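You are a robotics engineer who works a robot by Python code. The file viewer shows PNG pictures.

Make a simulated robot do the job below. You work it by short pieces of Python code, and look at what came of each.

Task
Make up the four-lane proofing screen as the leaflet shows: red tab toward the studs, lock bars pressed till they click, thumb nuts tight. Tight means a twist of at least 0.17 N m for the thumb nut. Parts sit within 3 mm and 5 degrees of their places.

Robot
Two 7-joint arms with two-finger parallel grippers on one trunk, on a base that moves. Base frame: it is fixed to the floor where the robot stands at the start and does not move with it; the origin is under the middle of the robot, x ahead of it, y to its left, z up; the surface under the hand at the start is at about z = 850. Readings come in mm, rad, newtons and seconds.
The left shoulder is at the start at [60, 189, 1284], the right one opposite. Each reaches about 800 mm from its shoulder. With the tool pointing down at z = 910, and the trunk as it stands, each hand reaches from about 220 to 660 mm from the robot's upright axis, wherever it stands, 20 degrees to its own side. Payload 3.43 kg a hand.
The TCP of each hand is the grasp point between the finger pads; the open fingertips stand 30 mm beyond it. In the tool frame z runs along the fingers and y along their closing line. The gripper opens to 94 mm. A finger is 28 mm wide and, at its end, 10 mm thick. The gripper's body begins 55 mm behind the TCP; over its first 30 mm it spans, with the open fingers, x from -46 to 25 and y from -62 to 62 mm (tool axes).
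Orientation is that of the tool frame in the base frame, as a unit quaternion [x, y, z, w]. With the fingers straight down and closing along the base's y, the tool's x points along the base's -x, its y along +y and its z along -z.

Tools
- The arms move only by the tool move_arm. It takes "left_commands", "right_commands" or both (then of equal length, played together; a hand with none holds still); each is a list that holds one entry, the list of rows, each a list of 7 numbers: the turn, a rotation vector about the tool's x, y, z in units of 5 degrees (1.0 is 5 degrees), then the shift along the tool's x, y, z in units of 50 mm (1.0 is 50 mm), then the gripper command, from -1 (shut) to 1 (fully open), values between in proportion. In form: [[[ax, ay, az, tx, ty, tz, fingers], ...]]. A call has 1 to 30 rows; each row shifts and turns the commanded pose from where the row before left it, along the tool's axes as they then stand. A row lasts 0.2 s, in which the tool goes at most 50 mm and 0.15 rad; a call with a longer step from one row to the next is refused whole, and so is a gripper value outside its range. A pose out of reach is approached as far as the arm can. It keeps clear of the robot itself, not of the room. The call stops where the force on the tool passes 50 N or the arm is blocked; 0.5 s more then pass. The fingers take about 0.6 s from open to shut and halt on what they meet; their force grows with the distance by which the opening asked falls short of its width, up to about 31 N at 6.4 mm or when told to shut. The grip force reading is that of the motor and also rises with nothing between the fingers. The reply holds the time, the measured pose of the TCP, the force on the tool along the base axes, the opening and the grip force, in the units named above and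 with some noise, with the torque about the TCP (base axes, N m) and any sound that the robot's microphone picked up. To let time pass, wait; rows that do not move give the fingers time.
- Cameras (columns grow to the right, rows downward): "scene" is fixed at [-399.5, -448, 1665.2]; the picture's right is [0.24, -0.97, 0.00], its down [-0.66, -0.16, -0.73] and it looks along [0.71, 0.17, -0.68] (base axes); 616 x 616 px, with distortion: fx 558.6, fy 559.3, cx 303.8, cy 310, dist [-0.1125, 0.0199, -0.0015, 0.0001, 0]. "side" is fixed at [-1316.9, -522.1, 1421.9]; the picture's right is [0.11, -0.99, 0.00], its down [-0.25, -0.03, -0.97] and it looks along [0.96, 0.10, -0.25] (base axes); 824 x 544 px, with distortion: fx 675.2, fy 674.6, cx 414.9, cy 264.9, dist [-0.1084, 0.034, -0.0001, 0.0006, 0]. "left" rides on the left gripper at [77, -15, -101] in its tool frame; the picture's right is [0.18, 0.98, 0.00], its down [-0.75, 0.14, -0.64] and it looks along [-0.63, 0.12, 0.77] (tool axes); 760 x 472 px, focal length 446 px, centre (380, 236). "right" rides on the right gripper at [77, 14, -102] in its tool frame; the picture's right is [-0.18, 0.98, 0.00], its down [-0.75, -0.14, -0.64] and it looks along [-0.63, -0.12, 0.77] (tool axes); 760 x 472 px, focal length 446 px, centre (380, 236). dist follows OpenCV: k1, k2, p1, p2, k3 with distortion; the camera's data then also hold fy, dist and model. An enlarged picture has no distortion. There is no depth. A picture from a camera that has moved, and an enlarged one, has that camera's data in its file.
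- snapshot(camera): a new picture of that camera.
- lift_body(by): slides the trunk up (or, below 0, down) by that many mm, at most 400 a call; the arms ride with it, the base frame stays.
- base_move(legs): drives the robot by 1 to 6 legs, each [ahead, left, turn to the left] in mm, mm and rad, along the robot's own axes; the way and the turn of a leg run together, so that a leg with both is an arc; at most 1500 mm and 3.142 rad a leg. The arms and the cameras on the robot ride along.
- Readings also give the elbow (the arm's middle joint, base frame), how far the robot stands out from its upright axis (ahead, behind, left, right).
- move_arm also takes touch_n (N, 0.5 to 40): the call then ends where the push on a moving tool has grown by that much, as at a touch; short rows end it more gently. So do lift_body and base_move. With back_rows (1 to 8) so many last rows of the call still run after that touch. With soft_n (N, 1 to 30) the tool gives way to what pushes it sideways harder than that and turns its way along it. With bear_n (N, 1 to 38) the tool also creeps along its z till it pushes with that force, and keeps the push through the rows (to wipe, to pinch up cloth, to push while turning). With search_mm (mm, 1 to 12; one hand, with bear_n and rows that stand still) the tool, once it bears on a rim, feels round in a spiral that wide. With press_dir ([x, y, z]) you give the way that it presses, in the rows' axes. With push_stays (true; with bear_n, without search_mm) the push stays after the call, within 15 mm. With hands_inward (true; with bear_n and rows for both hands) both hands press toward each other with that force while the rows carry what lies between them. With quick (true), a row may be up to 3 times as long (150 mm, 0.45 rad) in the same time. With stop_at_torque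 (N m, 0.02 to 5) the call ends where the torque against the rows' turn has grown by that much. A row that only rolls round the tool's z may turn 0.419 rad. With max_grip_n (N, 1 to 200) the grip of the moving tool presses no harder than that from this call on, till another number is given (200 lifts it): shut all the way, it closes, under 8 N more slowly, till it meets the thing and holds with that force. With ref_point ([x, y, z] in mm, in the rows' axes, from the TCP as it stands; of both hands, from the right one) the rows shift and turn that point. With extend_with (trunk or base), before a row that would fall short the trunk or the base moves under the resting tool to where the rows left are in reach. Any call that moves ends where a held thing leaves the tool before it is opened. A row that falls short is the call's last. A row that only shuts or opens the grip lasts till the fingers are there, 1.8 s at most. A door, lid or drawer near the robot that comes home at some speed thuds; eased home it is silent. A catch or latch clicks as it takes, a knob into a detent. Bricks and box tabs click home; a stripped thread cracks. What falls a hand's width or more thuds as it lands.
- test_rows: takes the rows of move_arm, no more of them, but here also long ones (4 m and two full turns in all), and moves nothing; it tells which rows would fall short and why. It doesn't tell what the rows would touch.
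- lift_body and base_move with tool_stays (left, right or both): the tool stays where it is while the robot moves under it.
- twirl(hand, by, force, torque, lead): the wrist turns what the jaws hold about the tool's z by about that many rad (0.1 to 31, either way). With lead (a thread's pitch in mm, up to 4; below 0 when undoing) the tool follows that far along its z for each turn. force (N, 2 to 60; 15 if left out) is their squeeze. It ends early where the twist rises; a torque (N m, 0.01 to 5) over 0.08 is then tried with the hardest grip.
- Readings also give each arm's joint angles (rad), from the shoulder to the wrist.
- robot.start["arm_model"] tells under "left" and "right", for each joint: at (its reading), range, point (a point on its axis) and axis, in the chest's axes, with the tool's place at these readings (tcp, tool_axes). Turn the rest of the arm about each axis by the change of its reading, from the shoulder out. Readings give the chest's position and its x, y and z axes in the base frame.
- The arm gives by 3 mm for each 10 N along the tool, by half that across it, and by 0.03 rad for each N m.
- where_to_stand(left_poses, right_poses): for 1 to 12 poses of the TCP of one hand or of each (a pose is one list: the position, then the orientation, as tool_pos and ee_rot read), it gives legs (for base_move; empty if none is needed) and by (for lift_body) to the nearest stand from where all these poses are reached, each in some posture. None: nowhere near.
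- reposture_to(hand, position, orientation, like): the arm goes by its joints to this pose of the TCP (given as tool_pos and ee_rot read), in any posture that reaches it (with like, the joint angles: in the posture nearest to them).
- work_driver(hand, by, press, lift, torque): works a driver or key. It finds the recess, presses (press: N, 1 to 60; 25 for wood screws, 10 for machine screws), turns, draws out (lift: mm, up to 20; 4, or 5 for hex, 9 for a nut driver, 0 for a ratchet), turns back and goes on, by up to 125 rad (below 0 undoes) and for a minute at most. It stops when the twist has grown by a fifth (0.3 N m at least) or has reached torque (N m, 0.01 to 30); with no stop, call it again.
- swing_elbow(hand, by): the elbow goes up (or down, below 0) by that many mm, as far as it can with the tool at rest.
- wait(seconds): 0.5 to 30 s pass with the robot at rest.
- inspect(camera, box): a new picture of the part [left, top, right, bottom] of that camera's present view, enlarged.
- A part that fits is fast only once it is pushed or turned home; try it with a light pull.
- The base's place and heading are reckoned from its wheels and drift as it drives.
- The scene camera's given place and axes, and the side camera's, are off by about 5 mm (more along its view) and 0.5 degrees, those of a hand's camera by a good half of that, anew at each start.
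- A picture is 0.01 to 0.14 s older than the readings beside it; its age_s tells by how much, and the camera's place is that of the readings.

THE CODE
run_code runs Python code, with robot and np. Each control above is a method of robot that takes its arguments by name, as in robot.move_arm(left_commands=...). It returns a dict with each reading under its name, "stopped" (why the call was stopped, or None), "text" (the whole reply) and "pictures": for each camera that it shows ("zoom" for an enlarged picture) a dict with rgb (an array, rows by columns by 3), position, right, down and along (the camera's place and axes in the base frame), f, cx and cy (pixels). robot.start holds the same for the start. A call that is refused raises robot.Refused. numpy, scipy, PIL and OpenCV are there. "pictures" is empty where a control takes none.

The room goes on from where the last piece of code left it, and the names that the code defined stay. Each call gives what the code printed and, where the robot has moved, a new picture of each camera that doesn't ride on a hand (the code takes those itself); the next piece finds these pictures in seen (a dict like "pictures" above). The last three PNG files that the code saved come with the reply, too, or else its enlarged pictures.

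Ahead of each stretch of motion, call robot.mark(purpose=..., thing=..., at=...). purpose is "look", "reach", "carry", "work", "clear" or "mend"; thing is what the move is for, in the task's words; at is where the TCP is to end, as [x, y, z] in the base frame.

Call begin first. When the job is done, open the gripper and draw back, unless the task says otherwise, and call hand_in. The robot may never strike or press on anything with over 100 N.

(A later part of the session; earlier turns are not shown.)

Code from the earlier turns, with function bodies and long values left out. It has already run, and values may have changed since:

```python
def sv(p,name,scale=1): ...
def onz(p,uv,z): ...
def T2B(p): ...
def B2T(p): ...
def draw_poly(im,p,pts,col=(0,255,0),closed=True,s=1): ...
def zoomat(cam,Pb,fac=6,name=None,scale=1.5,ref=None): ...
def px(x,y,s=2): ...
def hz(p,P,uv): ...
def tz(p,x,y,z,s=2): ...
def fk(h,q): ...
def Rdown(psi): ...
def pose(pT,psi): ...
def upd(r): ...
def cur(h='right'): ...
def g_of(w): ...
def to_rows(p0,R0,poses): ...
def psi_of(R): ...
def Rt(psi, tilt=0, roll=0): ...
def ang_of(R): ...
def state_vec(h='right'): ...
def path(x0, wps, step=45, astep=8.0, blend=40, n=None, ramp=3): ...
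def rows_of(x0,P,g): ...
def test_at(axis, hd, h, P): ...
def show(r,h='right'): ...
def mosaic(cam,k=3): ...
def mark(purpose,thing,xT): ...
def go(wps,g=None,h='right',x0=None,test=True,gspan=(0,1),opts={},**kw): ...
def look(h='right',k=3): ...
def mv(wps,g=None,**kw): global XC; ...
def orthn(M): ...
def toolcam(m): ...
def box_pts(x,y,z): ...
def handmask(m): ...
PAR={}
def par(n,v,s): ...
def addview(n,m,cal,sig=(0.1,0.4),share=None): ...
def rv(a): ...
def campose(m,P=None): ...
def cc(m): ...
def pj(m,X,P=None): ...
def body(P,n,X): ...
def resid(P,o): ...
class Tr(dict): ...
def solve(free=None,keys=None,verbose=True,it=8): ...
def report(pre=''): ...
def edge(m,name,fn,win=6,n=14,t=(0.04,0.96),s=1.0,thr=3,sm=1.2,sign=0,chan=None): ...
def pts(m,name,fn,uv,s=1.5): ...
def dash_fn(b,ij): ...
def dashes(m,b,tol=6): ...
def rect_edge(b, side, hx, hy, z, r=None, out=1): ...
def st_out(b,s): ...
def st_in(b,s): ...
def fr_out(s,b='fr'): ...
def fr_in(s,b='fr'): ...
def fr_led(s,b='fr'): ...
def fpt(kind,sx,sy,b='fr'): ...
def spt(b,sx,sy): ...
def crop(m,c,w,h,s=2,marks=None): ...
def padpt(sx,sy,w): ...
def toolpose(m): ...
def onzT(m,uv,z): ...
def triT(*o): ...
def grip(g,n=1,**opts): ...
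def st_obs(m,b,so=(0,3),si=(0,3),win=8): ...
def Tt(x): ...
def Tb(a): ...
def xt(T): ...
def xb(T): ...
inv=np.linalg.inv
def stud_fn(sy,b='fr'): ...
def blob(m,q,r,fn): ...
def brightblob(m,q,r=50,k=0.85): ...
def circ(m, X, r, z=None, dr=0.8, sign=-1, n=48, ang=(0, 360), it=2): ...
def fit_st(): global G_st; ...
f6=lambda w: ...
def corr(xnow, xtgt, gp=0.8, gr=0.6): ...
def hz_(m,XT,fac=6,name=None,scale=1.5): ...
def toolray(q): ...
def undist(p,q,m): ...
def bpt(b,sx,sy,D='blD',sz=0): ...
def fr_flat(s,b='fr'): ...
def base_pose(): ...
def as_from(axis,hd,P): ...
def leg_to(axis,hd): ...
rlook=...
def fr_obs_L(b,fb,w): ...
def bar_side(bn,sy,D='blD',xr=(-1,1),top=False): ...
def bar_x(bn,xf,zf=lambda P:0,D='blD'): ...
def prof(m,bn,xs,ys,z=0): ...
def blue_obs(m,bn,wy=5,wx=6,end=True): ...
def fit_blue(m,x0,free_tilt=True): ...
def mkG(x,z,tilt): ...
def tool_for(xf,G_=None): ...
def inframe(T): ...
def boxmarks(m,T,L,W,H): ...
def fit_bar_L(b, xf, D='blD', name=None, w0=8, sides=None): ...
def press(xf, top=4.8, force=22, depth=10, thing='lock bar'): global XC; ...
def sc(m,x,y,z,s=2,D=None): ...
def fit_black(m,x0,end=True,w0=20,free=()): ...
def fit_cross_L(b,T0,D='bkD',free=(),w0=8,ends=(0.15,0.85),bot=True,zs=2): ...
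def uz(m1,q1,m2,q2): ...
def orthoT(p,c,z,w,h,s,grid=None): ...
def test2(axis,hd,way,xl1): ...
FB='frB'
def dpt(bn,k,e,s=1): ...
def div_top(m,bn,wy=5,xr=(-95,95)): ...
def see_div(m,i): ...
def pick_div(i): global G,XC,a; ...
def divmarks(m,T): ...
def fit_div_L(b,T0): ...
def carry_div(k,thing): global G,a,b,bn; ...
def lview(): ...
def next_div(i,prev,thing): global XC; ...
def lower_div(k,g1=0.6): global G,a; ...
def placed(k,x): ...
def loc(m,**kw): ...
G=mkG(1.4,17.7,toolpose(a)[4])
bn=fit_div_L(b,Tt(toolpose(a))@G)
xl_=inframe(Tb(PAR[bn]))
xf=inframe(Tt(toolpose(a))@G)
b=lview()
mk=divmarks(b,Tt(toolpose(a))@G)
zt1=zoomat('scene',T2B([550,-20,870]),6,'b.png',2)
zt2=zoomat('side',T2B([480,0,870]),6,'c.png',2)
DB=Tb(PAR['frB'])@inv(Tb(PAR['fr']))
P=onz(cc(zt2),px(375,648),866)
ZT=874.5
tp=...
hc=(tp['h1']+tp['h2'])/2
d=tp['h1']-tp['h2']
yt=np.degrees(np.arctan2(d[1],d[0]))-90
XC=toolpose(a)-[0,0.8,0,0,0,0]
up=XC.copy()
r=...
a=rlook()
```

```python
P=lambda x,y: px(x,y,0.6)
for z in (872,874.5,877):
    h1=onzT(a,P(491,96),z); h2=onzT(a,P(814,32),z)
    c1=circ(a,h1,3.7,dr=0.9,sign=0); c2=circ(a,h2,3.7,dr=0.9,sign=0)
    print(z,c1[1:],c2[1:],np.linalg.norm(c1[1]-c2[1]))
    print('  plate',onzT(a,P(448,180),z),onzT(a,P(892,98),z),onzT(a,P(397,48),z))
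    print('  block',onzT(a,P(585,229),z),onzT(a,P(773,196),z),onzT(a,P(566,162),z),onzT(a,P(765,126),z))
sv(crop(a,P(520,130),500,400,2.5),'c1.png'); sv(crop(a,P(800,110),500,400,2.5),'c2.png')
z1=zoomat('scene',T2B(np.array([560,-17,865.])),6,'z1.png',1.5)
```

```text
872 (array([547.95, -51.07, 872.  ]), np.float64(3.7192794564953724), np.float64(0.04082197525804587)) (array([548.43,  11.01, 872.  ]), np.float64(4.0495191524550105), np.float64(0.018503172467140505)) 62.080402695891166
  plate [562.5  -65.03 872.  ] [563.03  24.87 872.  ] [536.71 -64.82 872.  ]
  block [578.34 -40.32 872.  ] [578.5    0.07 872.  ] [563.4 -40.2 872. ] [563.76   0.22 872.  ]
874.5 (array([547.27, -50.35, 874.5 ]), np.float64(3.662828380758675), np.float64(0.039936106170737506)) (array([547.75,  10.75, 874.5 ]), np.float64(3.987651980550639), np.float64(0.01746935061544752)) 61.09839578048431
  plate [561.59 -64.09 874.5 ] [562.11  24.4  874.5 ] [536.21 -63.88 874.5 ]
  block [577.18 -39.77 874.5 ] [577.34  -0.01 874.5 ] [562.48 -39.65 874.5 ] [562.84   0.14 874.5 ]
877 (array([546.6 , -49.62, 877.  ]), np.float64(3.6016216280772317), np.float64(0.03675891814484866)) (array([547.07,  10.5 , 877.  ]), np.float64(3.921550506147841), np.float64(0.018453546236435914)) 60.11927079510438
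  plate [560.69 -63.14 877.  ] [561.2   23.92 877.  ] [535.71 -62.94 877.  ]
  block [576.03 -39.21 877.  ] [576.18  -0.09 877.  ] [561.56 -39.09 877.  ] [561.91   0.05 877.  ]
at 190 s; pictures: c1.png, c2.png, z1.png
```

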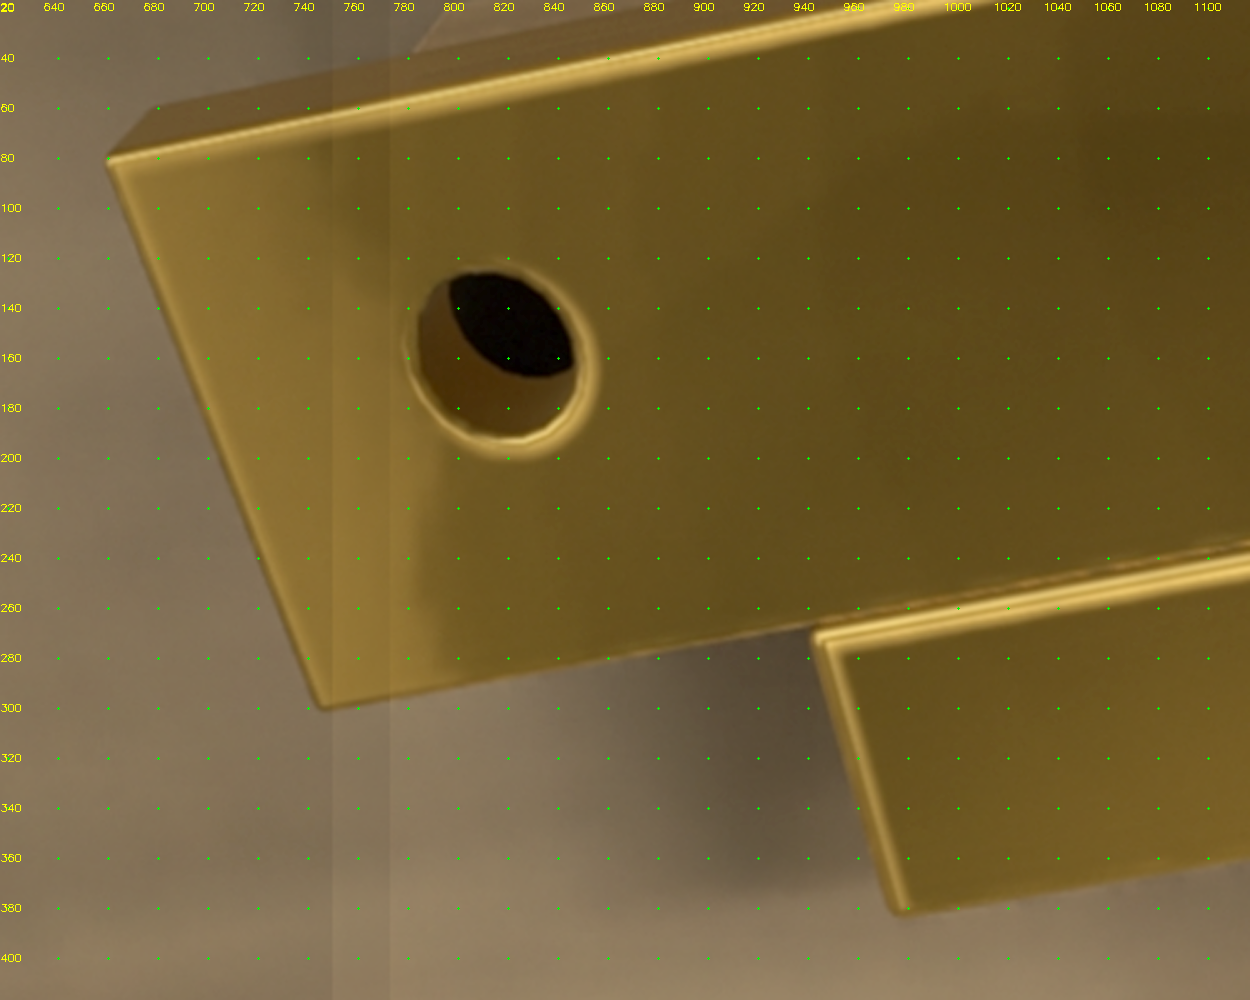

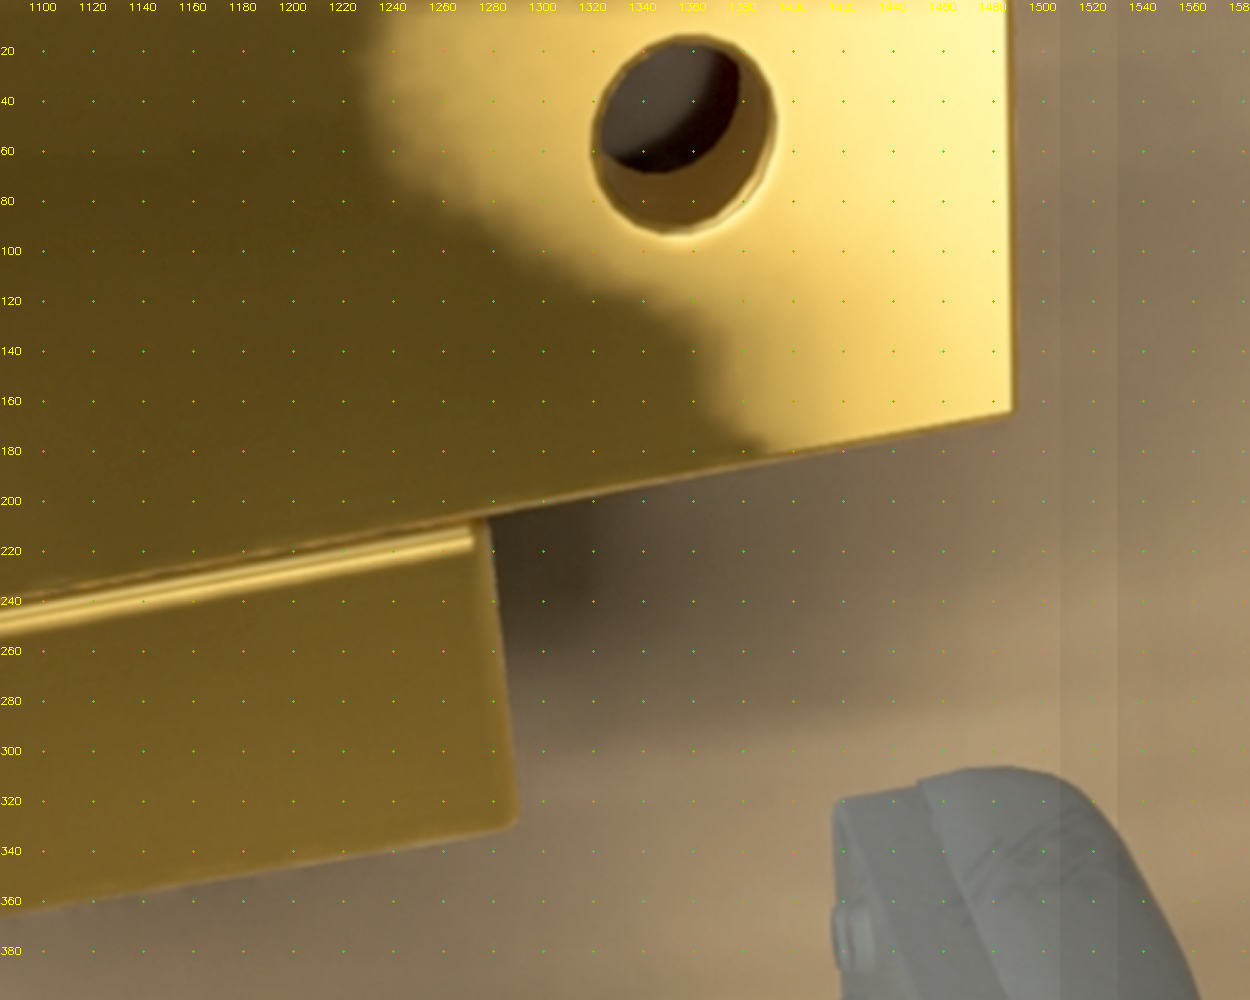

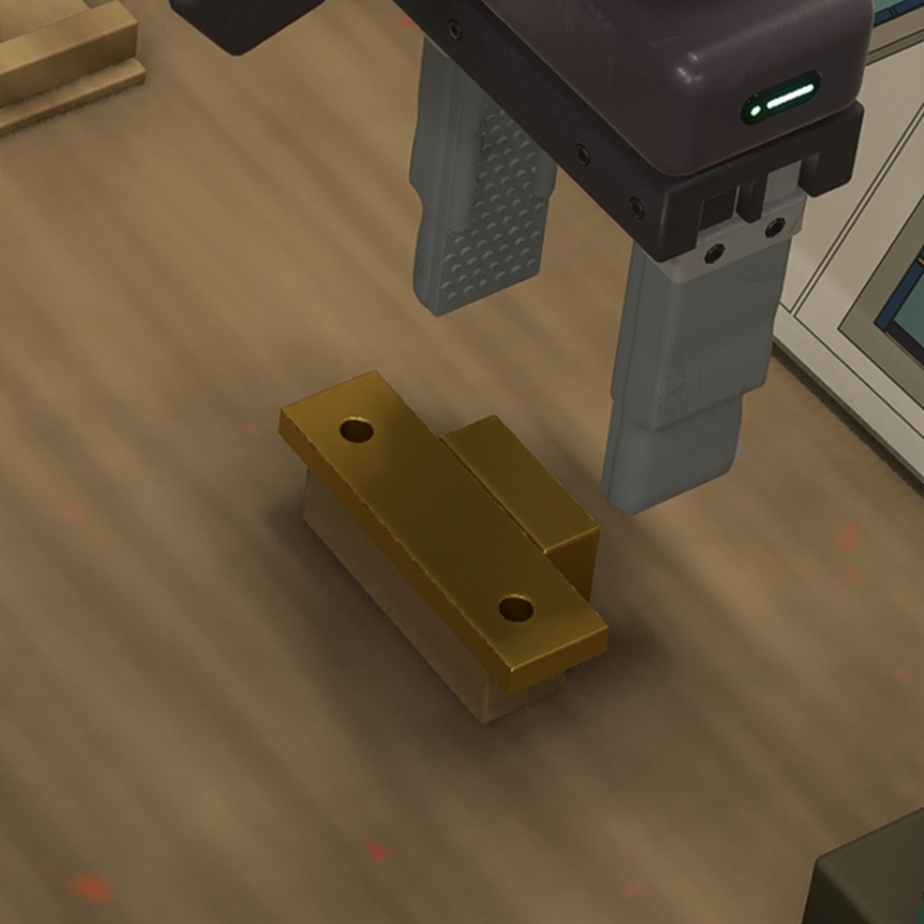

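```python
tg=np.array([577.3,-19.7,892.5,-0.45,0,0])
XC=corr(toolpose(a),tg,0.8,0.6)
mark('reach','brass tongue',tg)
r=mv([np.r_[tg[:2],915,tg[3:]],tg],opts=dict(touch_n=5))
b=rlook(); print(toolpose(b))
sv(b['rgb'],'a.png',0.6)
z1=zoomat('scene',T2B(np.array([560,-17,865.])),6,'z1.png',1.5)
```

```text
stop: None | x [575.58 -18.11 891.6   -0.54   0.26   0.01] w 58.2 gf 0.1 F [ 0.22 -0.2  -0.2 ] M [ 0.02 -0.01  0.01] t 191.7
   right joints allow a turn about the tool's z of: [3.84, -2.094]
   meas-cmd [-1.72  1.59 -0.9  -0.09  0.26  0.01]
[576.79 -19.53 892.28  -0.53   0.19   0.04]
at 192 s; pictures: scene, side, a.png, z1.png
```

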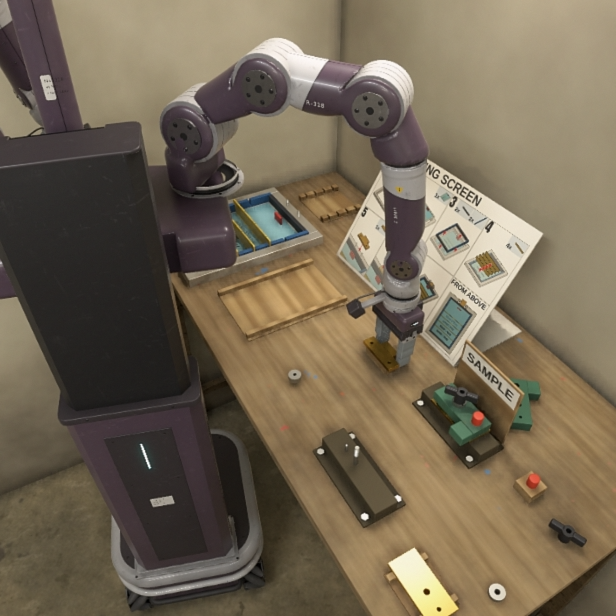

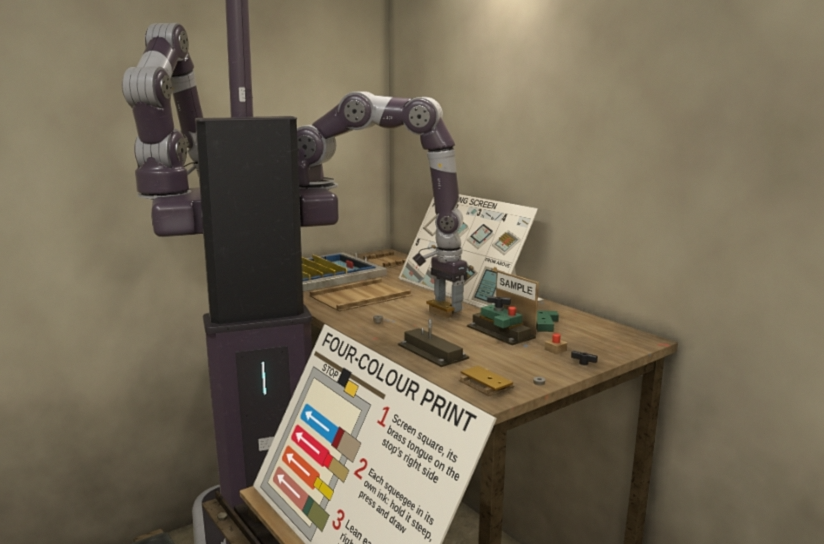

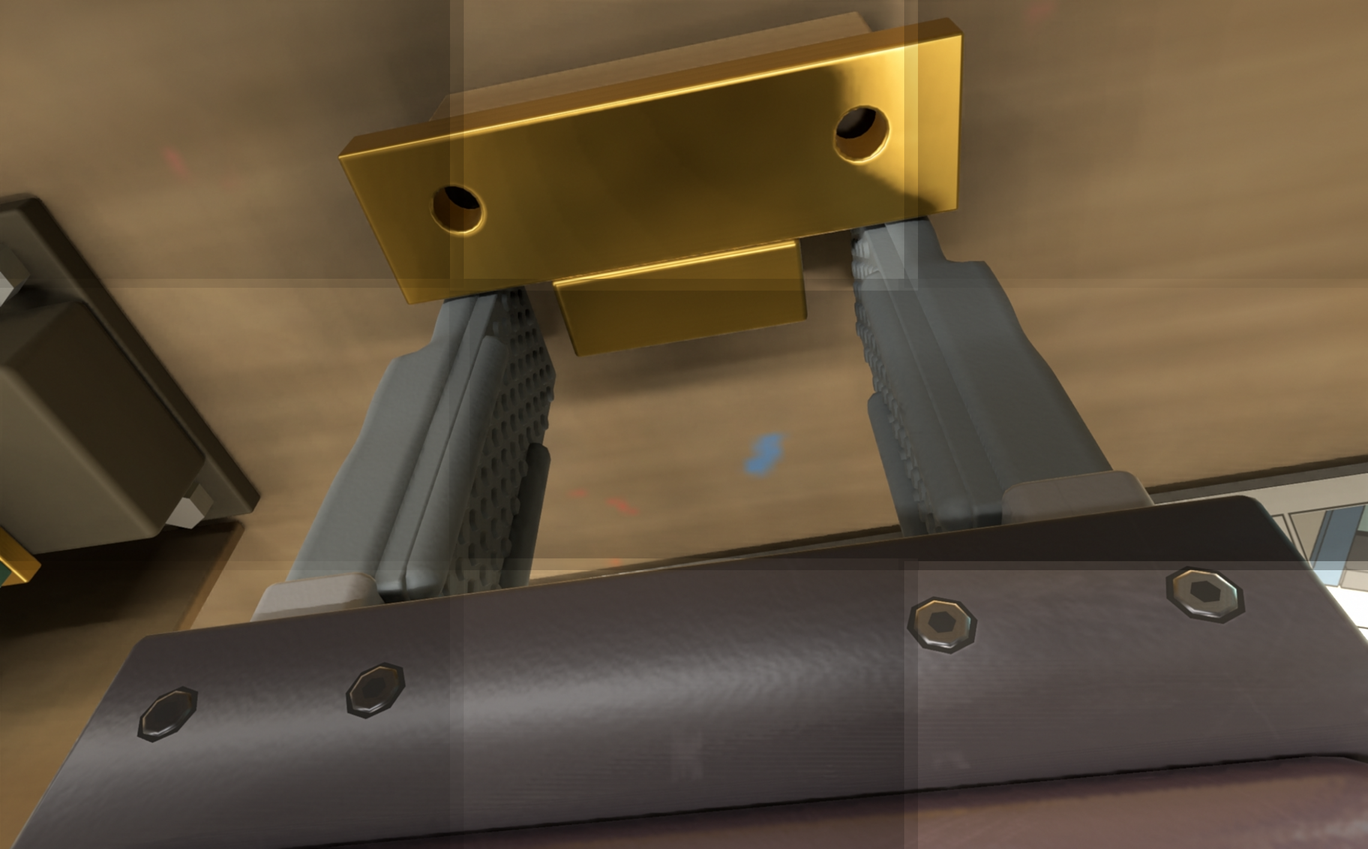

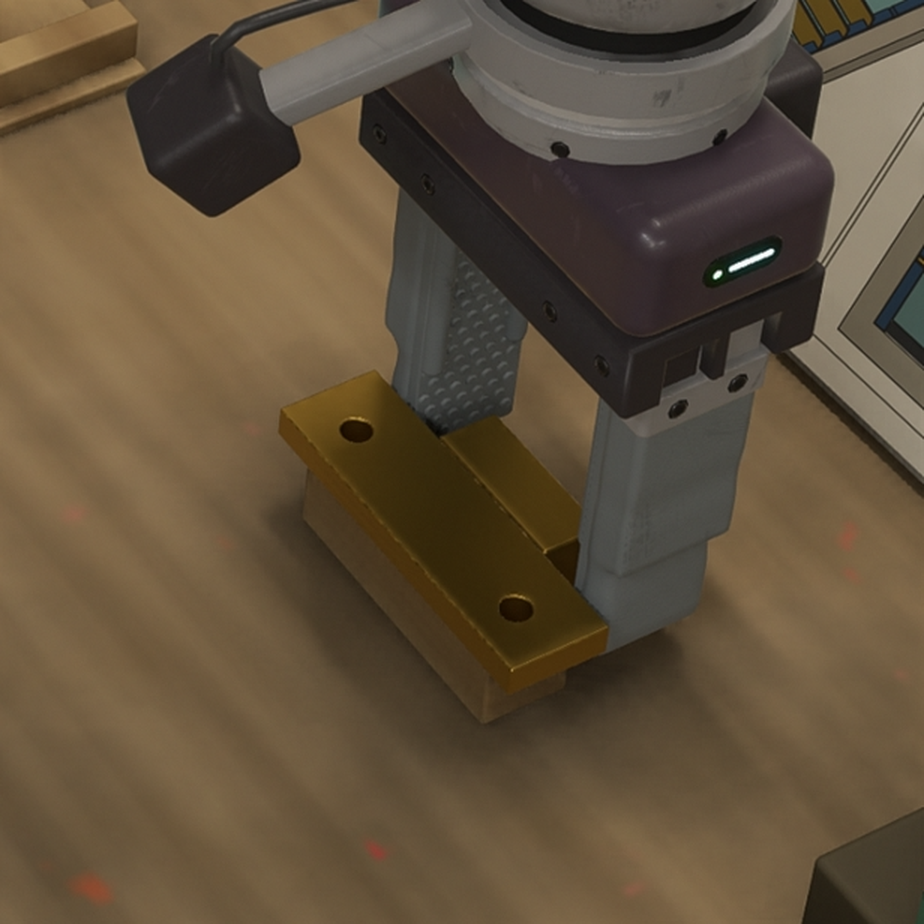

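```python
def holes(m,p1,p2,z0,r=4.0,dr=0.25,verbose=True):
    z=z0
    for i in range(3):
        h1=onzT(m,p1,z); h2=onzT(m,p2,z)
        c1=circ(m,h1,r,dr=dr,sign=0); c2=circ(m,h2,r,dr=dr,sign=0)
        p1,p2=c1[0],c2[0]; d=np.linalg.norm(c1[1]-c2[1]); cz=campose(m)[0][2]
        z=cz-(cz-z)*60/d
    if verbose: print(c1[1:],c2[1:],d)
    return c1,c2,z
c1,c2,z=holes(b,P(459,210),P(861.5,134),876)
print(z,toolpose(b))
print('  plate',onzT(b,P(409,304),z),onzT(b,P(957,210),z),onzT(b,P(339,157),z),onzT(b,P(962,35),z))
print('  block',onzT(b,P(578,356),z),onzT(b,P(807,319),z))
def ring(m,X,r,n=24): 
    t=np.linspace(0,2*np.pi,n,endpoint=False); return pj(m,X+np.c_[r*np.cos(t),r*np.sin(t),0*t])
sv(crop(b,P(440,220),400,360,3,ring(b,c1[1],c1[2])),'c1.png'); sv(crop(b,P(880,125),400,360,3,ring(b,c2[1],c2[2])),'c2.png')
```

```text
(array([547.52, -49.44, 877.38]), np.float64(3.9443010854210683), np.float64(0.08994756459864983)) (array([547.61,  10.58, 877.38]), np.float64(3.7252595313675676), np.float64(0.06073509506159769)) 60.020366224989374
877.4233669933205 [576.79 -19.53 892.28  -0.53   0.19   0.04]
  plate [561.29 -63.49 877.42] [562.17  23.99 877.42] [536.38 -63.29 877.42] [537.29  24.14 877.42]
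  block [576.7  -39.34 877.42] [577.    -0.06 877.42]
at 192 s; pictures: c1.png, c2.png
```

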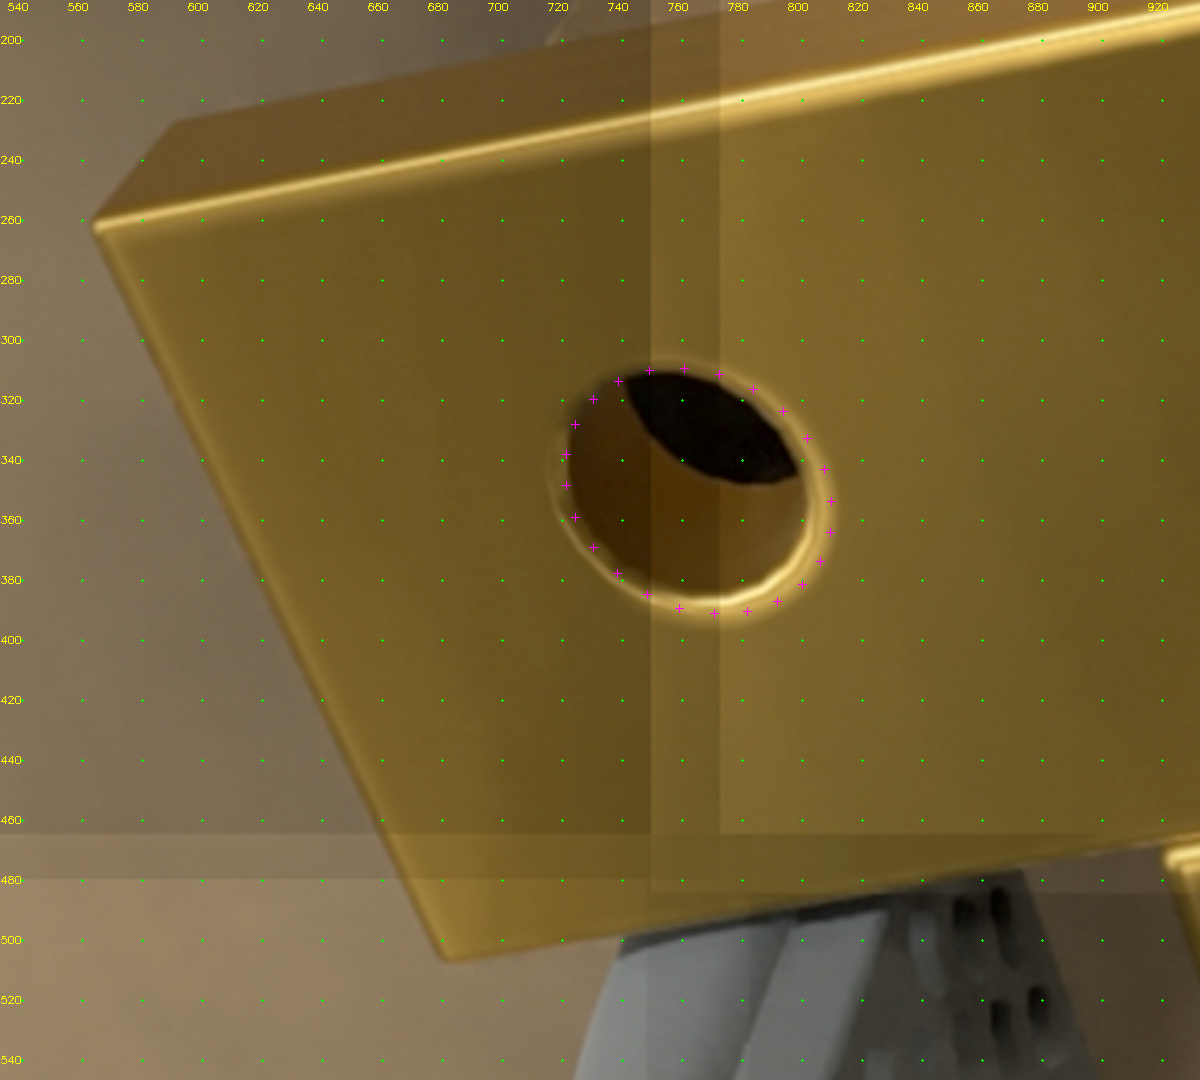

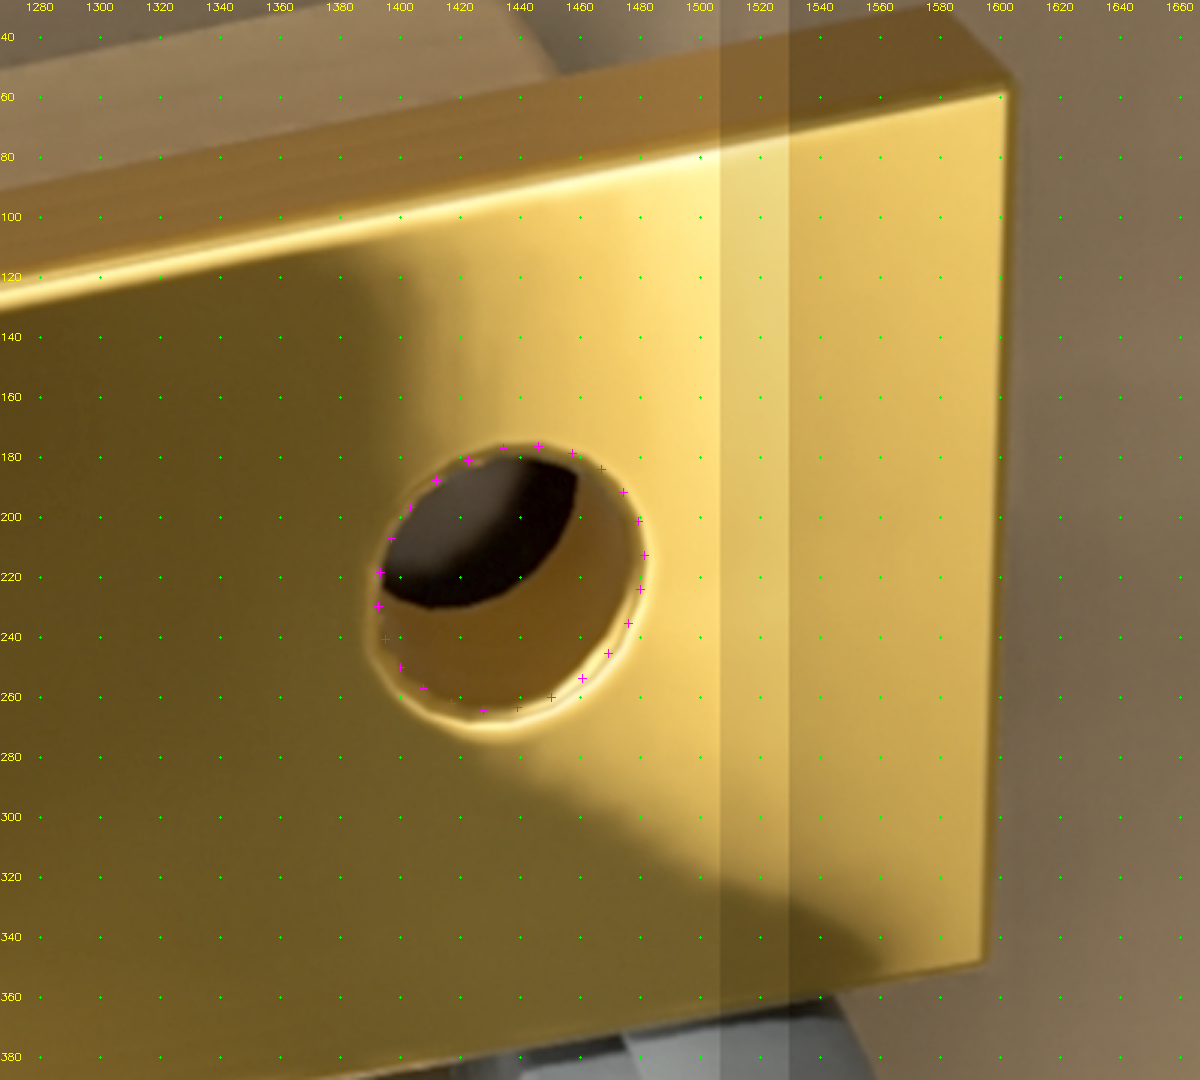

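```python
r=grip(-1,max_grip_n=200)
c=rlook(); print(toolpose(c))
sv(c['rgb'],'a.png',0.6)
```

```text
stop: None | x [576.44 -18.36 892.5   -0.54  -0.    -0.  ] w 39.5 gf 30.6 F [-0.52 -1.29  0.7 ] M [ 0.03 -0.03  0.  ] t 192.5
   right joints allow a turn about the tool's z of: [3.84, -2.094]
[576.98 -18.89 891.59  -0.42   0.2    0.01]
at 193 s; pictures: scene, side, a.png
```

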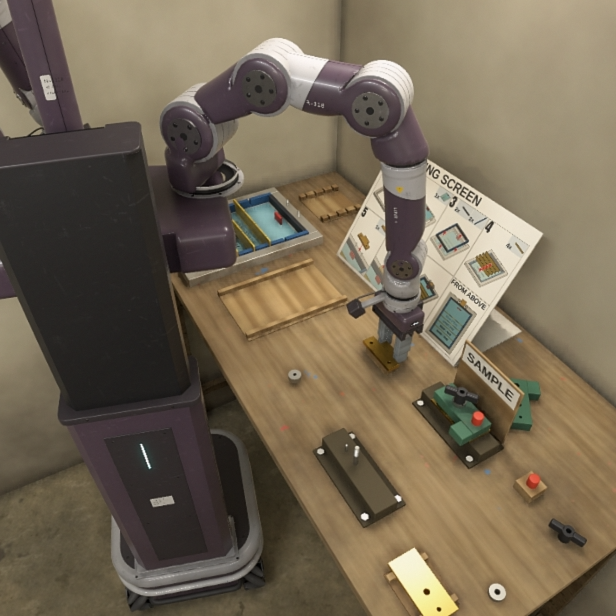

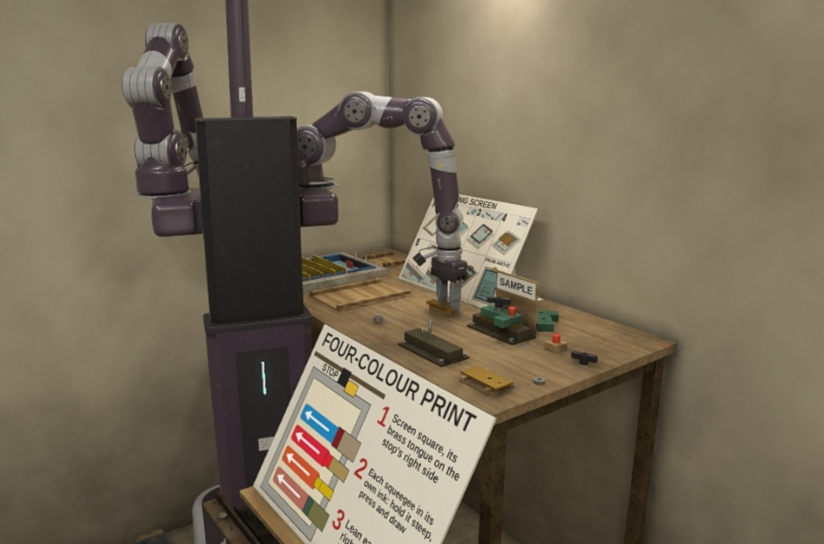

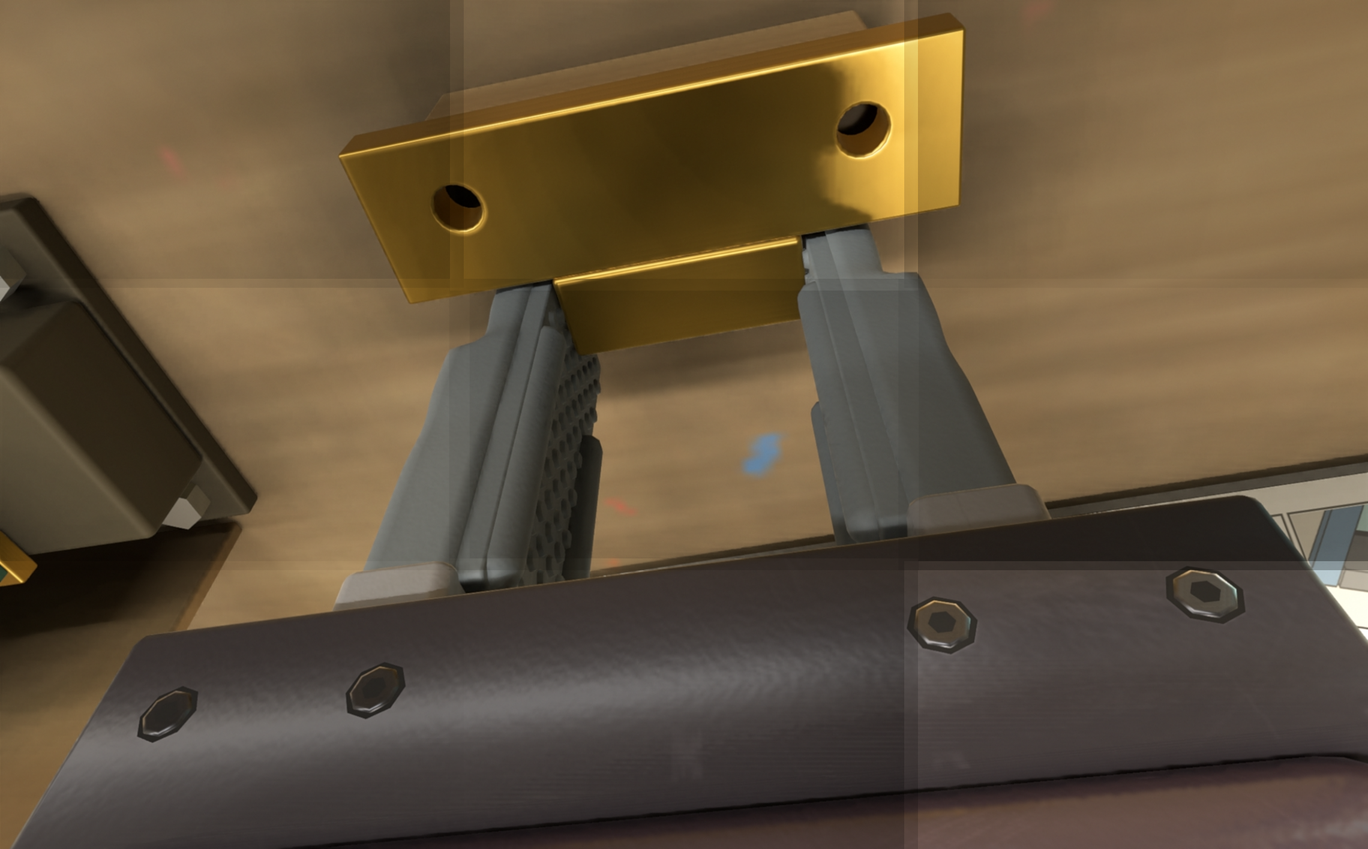

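```python
c1,c2,z=holes(c,P(460,208),P(863.5,130),876.5)
cs=[onzT(c,P(*q),z) for q in ((410,304),(959,205),(339,156),(965,30))]; print(np.array(cs))
yaw=-np.degrees(np.arctan2((cs[1]-cs[0]+cs[3]-cs[2])[0],(cs[1]-cs[0]+cs[3]-cs[2])[1]))
hc=(c1[1]+c2[1])/2
G=inv(Tt(toolpose(c)))@Tb(f6(np.r_[hc,yaw])); print(hc,yaw,G[:3,3])
sx=float(PAR['frD'][0]/2+PAR['frD'][2]-PAR['stud'][1]); print(sx)
xf=tool_for([sx,0,7.4,0]); print('final',xf)
hov=xf.copy(); hov[2]=966
mark('carry','brass tongue',xf)
r=mv([np.r_[XC[:2],975,XC[3:]],np.r_[hov[:2]-[8,45],978,hov[3:]],hov],step=40,blend=45)
a=rlook(); print(toolpose(a)); sv(a['rgb'],'a.png',0.6)
```

```text
(array([547.58, -48.67, 876.88]), np.float64(3.9388854349928186), np.float64(0.13132505450204324)) (array([547.19,  11.31, 876.88]), np.float64(3.793461036312438), np.float64(0.08007698878387925)) 59.980387923908694
[[561.53 -62.65 876.84]
 [561.47  24.86 876.84]
 [536.48 -62.59 876.84]
 [536.82  25.05 876.84]]
[547.38 -18.68 876.88] -0.09283275561864188 [29.65 -0.   14.61]
162.2293826991802
final [672.05 510.87 895.22  -0.78   0.2    0.01]
stop: None | x [672.73 514.52 963.8   -0.65   0.26   0.01] w 39.5 gf 30.6 F [-0.63 -0.09 -2.5 ] M [ 0.01 -0.05  0.  ] t 197.3
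   right joints allow a turn about the tool's z of: [2.269, -3.665]
   meas-cmd [ 0.68  3.65 -2.2   0.13  0.05  0.  ]
[671.66 514.43 965.04  -0.68   0.39   0.  ]
at 197 s; pictures: scene, side, a.png
```

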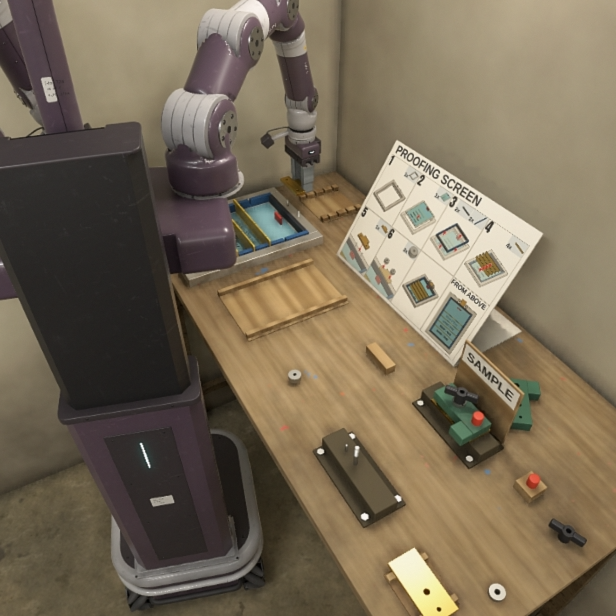

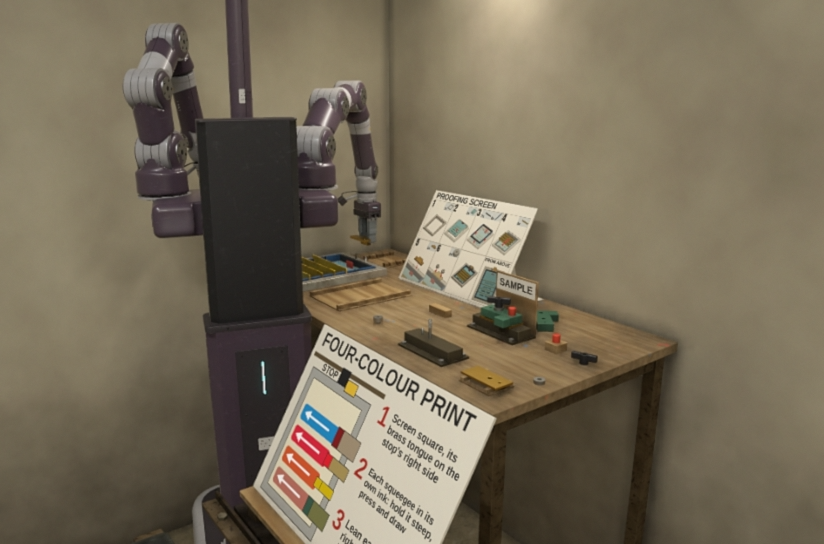

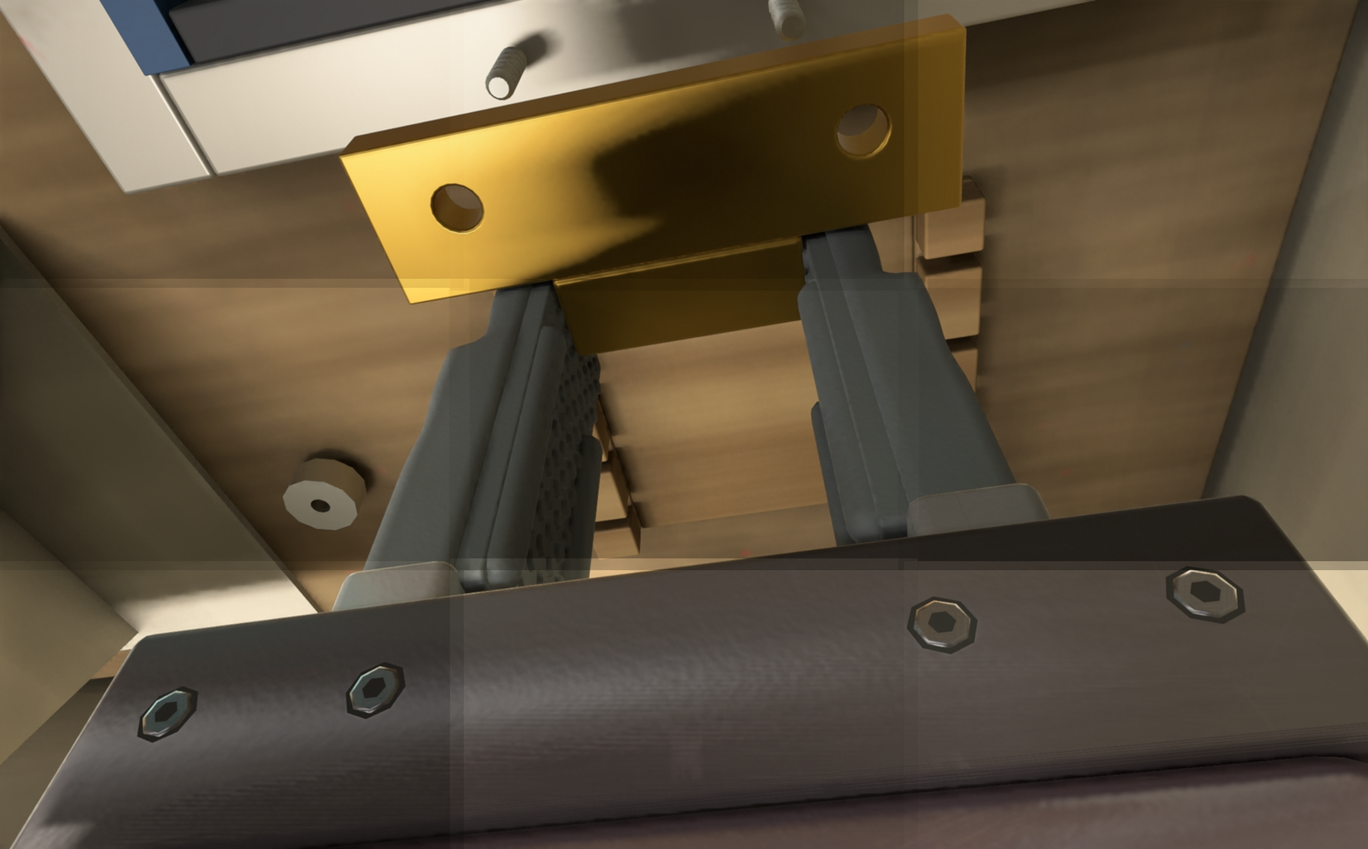

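```python
A5=a
zs=stud_fn(1,FB)(PAR)[2]
s1=circ(a,onzT(a,P(499,88),zs),2.02,dr=0.5,sign=-1); s2=circ(a,onzT(a,P(791,25),zs),2.02,dr=0.4,sign=0)
print(s1[1:],s2[1:],np.linalg.norm(s1[1]-s2[1]), stud_fn(-1,FB)(PAR),stud_fn(1,FB)(PAR))
zt=(Tt(toolpose(a))@G)[2,3]
c1,c2,z=holes(a,P(457,207),P(863.5,131),zt)
print(zt,z)
im=np.hstack([crop(a,s1[0],140,120,4,ring(a,s1[1],s1[2],12)),crop(a,s2[0],140,120,4,ring(a,s2[1],s2[2],12))])
im2=np.hstack([crop(a,c1[0],140,120,4,ring(a,c1[1],c1[2],12)),crop(a,c2[0],140,120,4,ring(a,c2[1],c2[2],12))])
sv(np.vstack([im,im2]),'c1.png')
z1=robot.inspect(camera='scene',box=[335,200,445,310])['pictures']['zoom']; sv(z1,'z1.png',1.7)
L=lview(); 
sv(crop(L,pj(L,np.array([642,511,910.])),600,450,2),'c2.png')
```

```text
(array([641.95, 480.42, 891.53]), np.float64(2.0565504037517552), np.float64(0.001989475126225271)) (array([642.46, 541.03, 891.53]), np.float64(2.0553011159589105), np.float64(0.031649802972187224)) 60.605223008580545 [642.22 481.28 891.53] [642.69 541.26 891.53]
(array([641.67, 484.65, 950.69]), np.float64(3.8942103758443682), np.float64(0.02657711765741788)) (array([642.37, 544.67, 950.69]), np.float64(3.8241689133026764), np.float64(0.06586089674611584)) 60.0186434928059
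950.2295299524392 950.727204915003
at 197 s; pictures: c1.png, z1.png, c2.png
```

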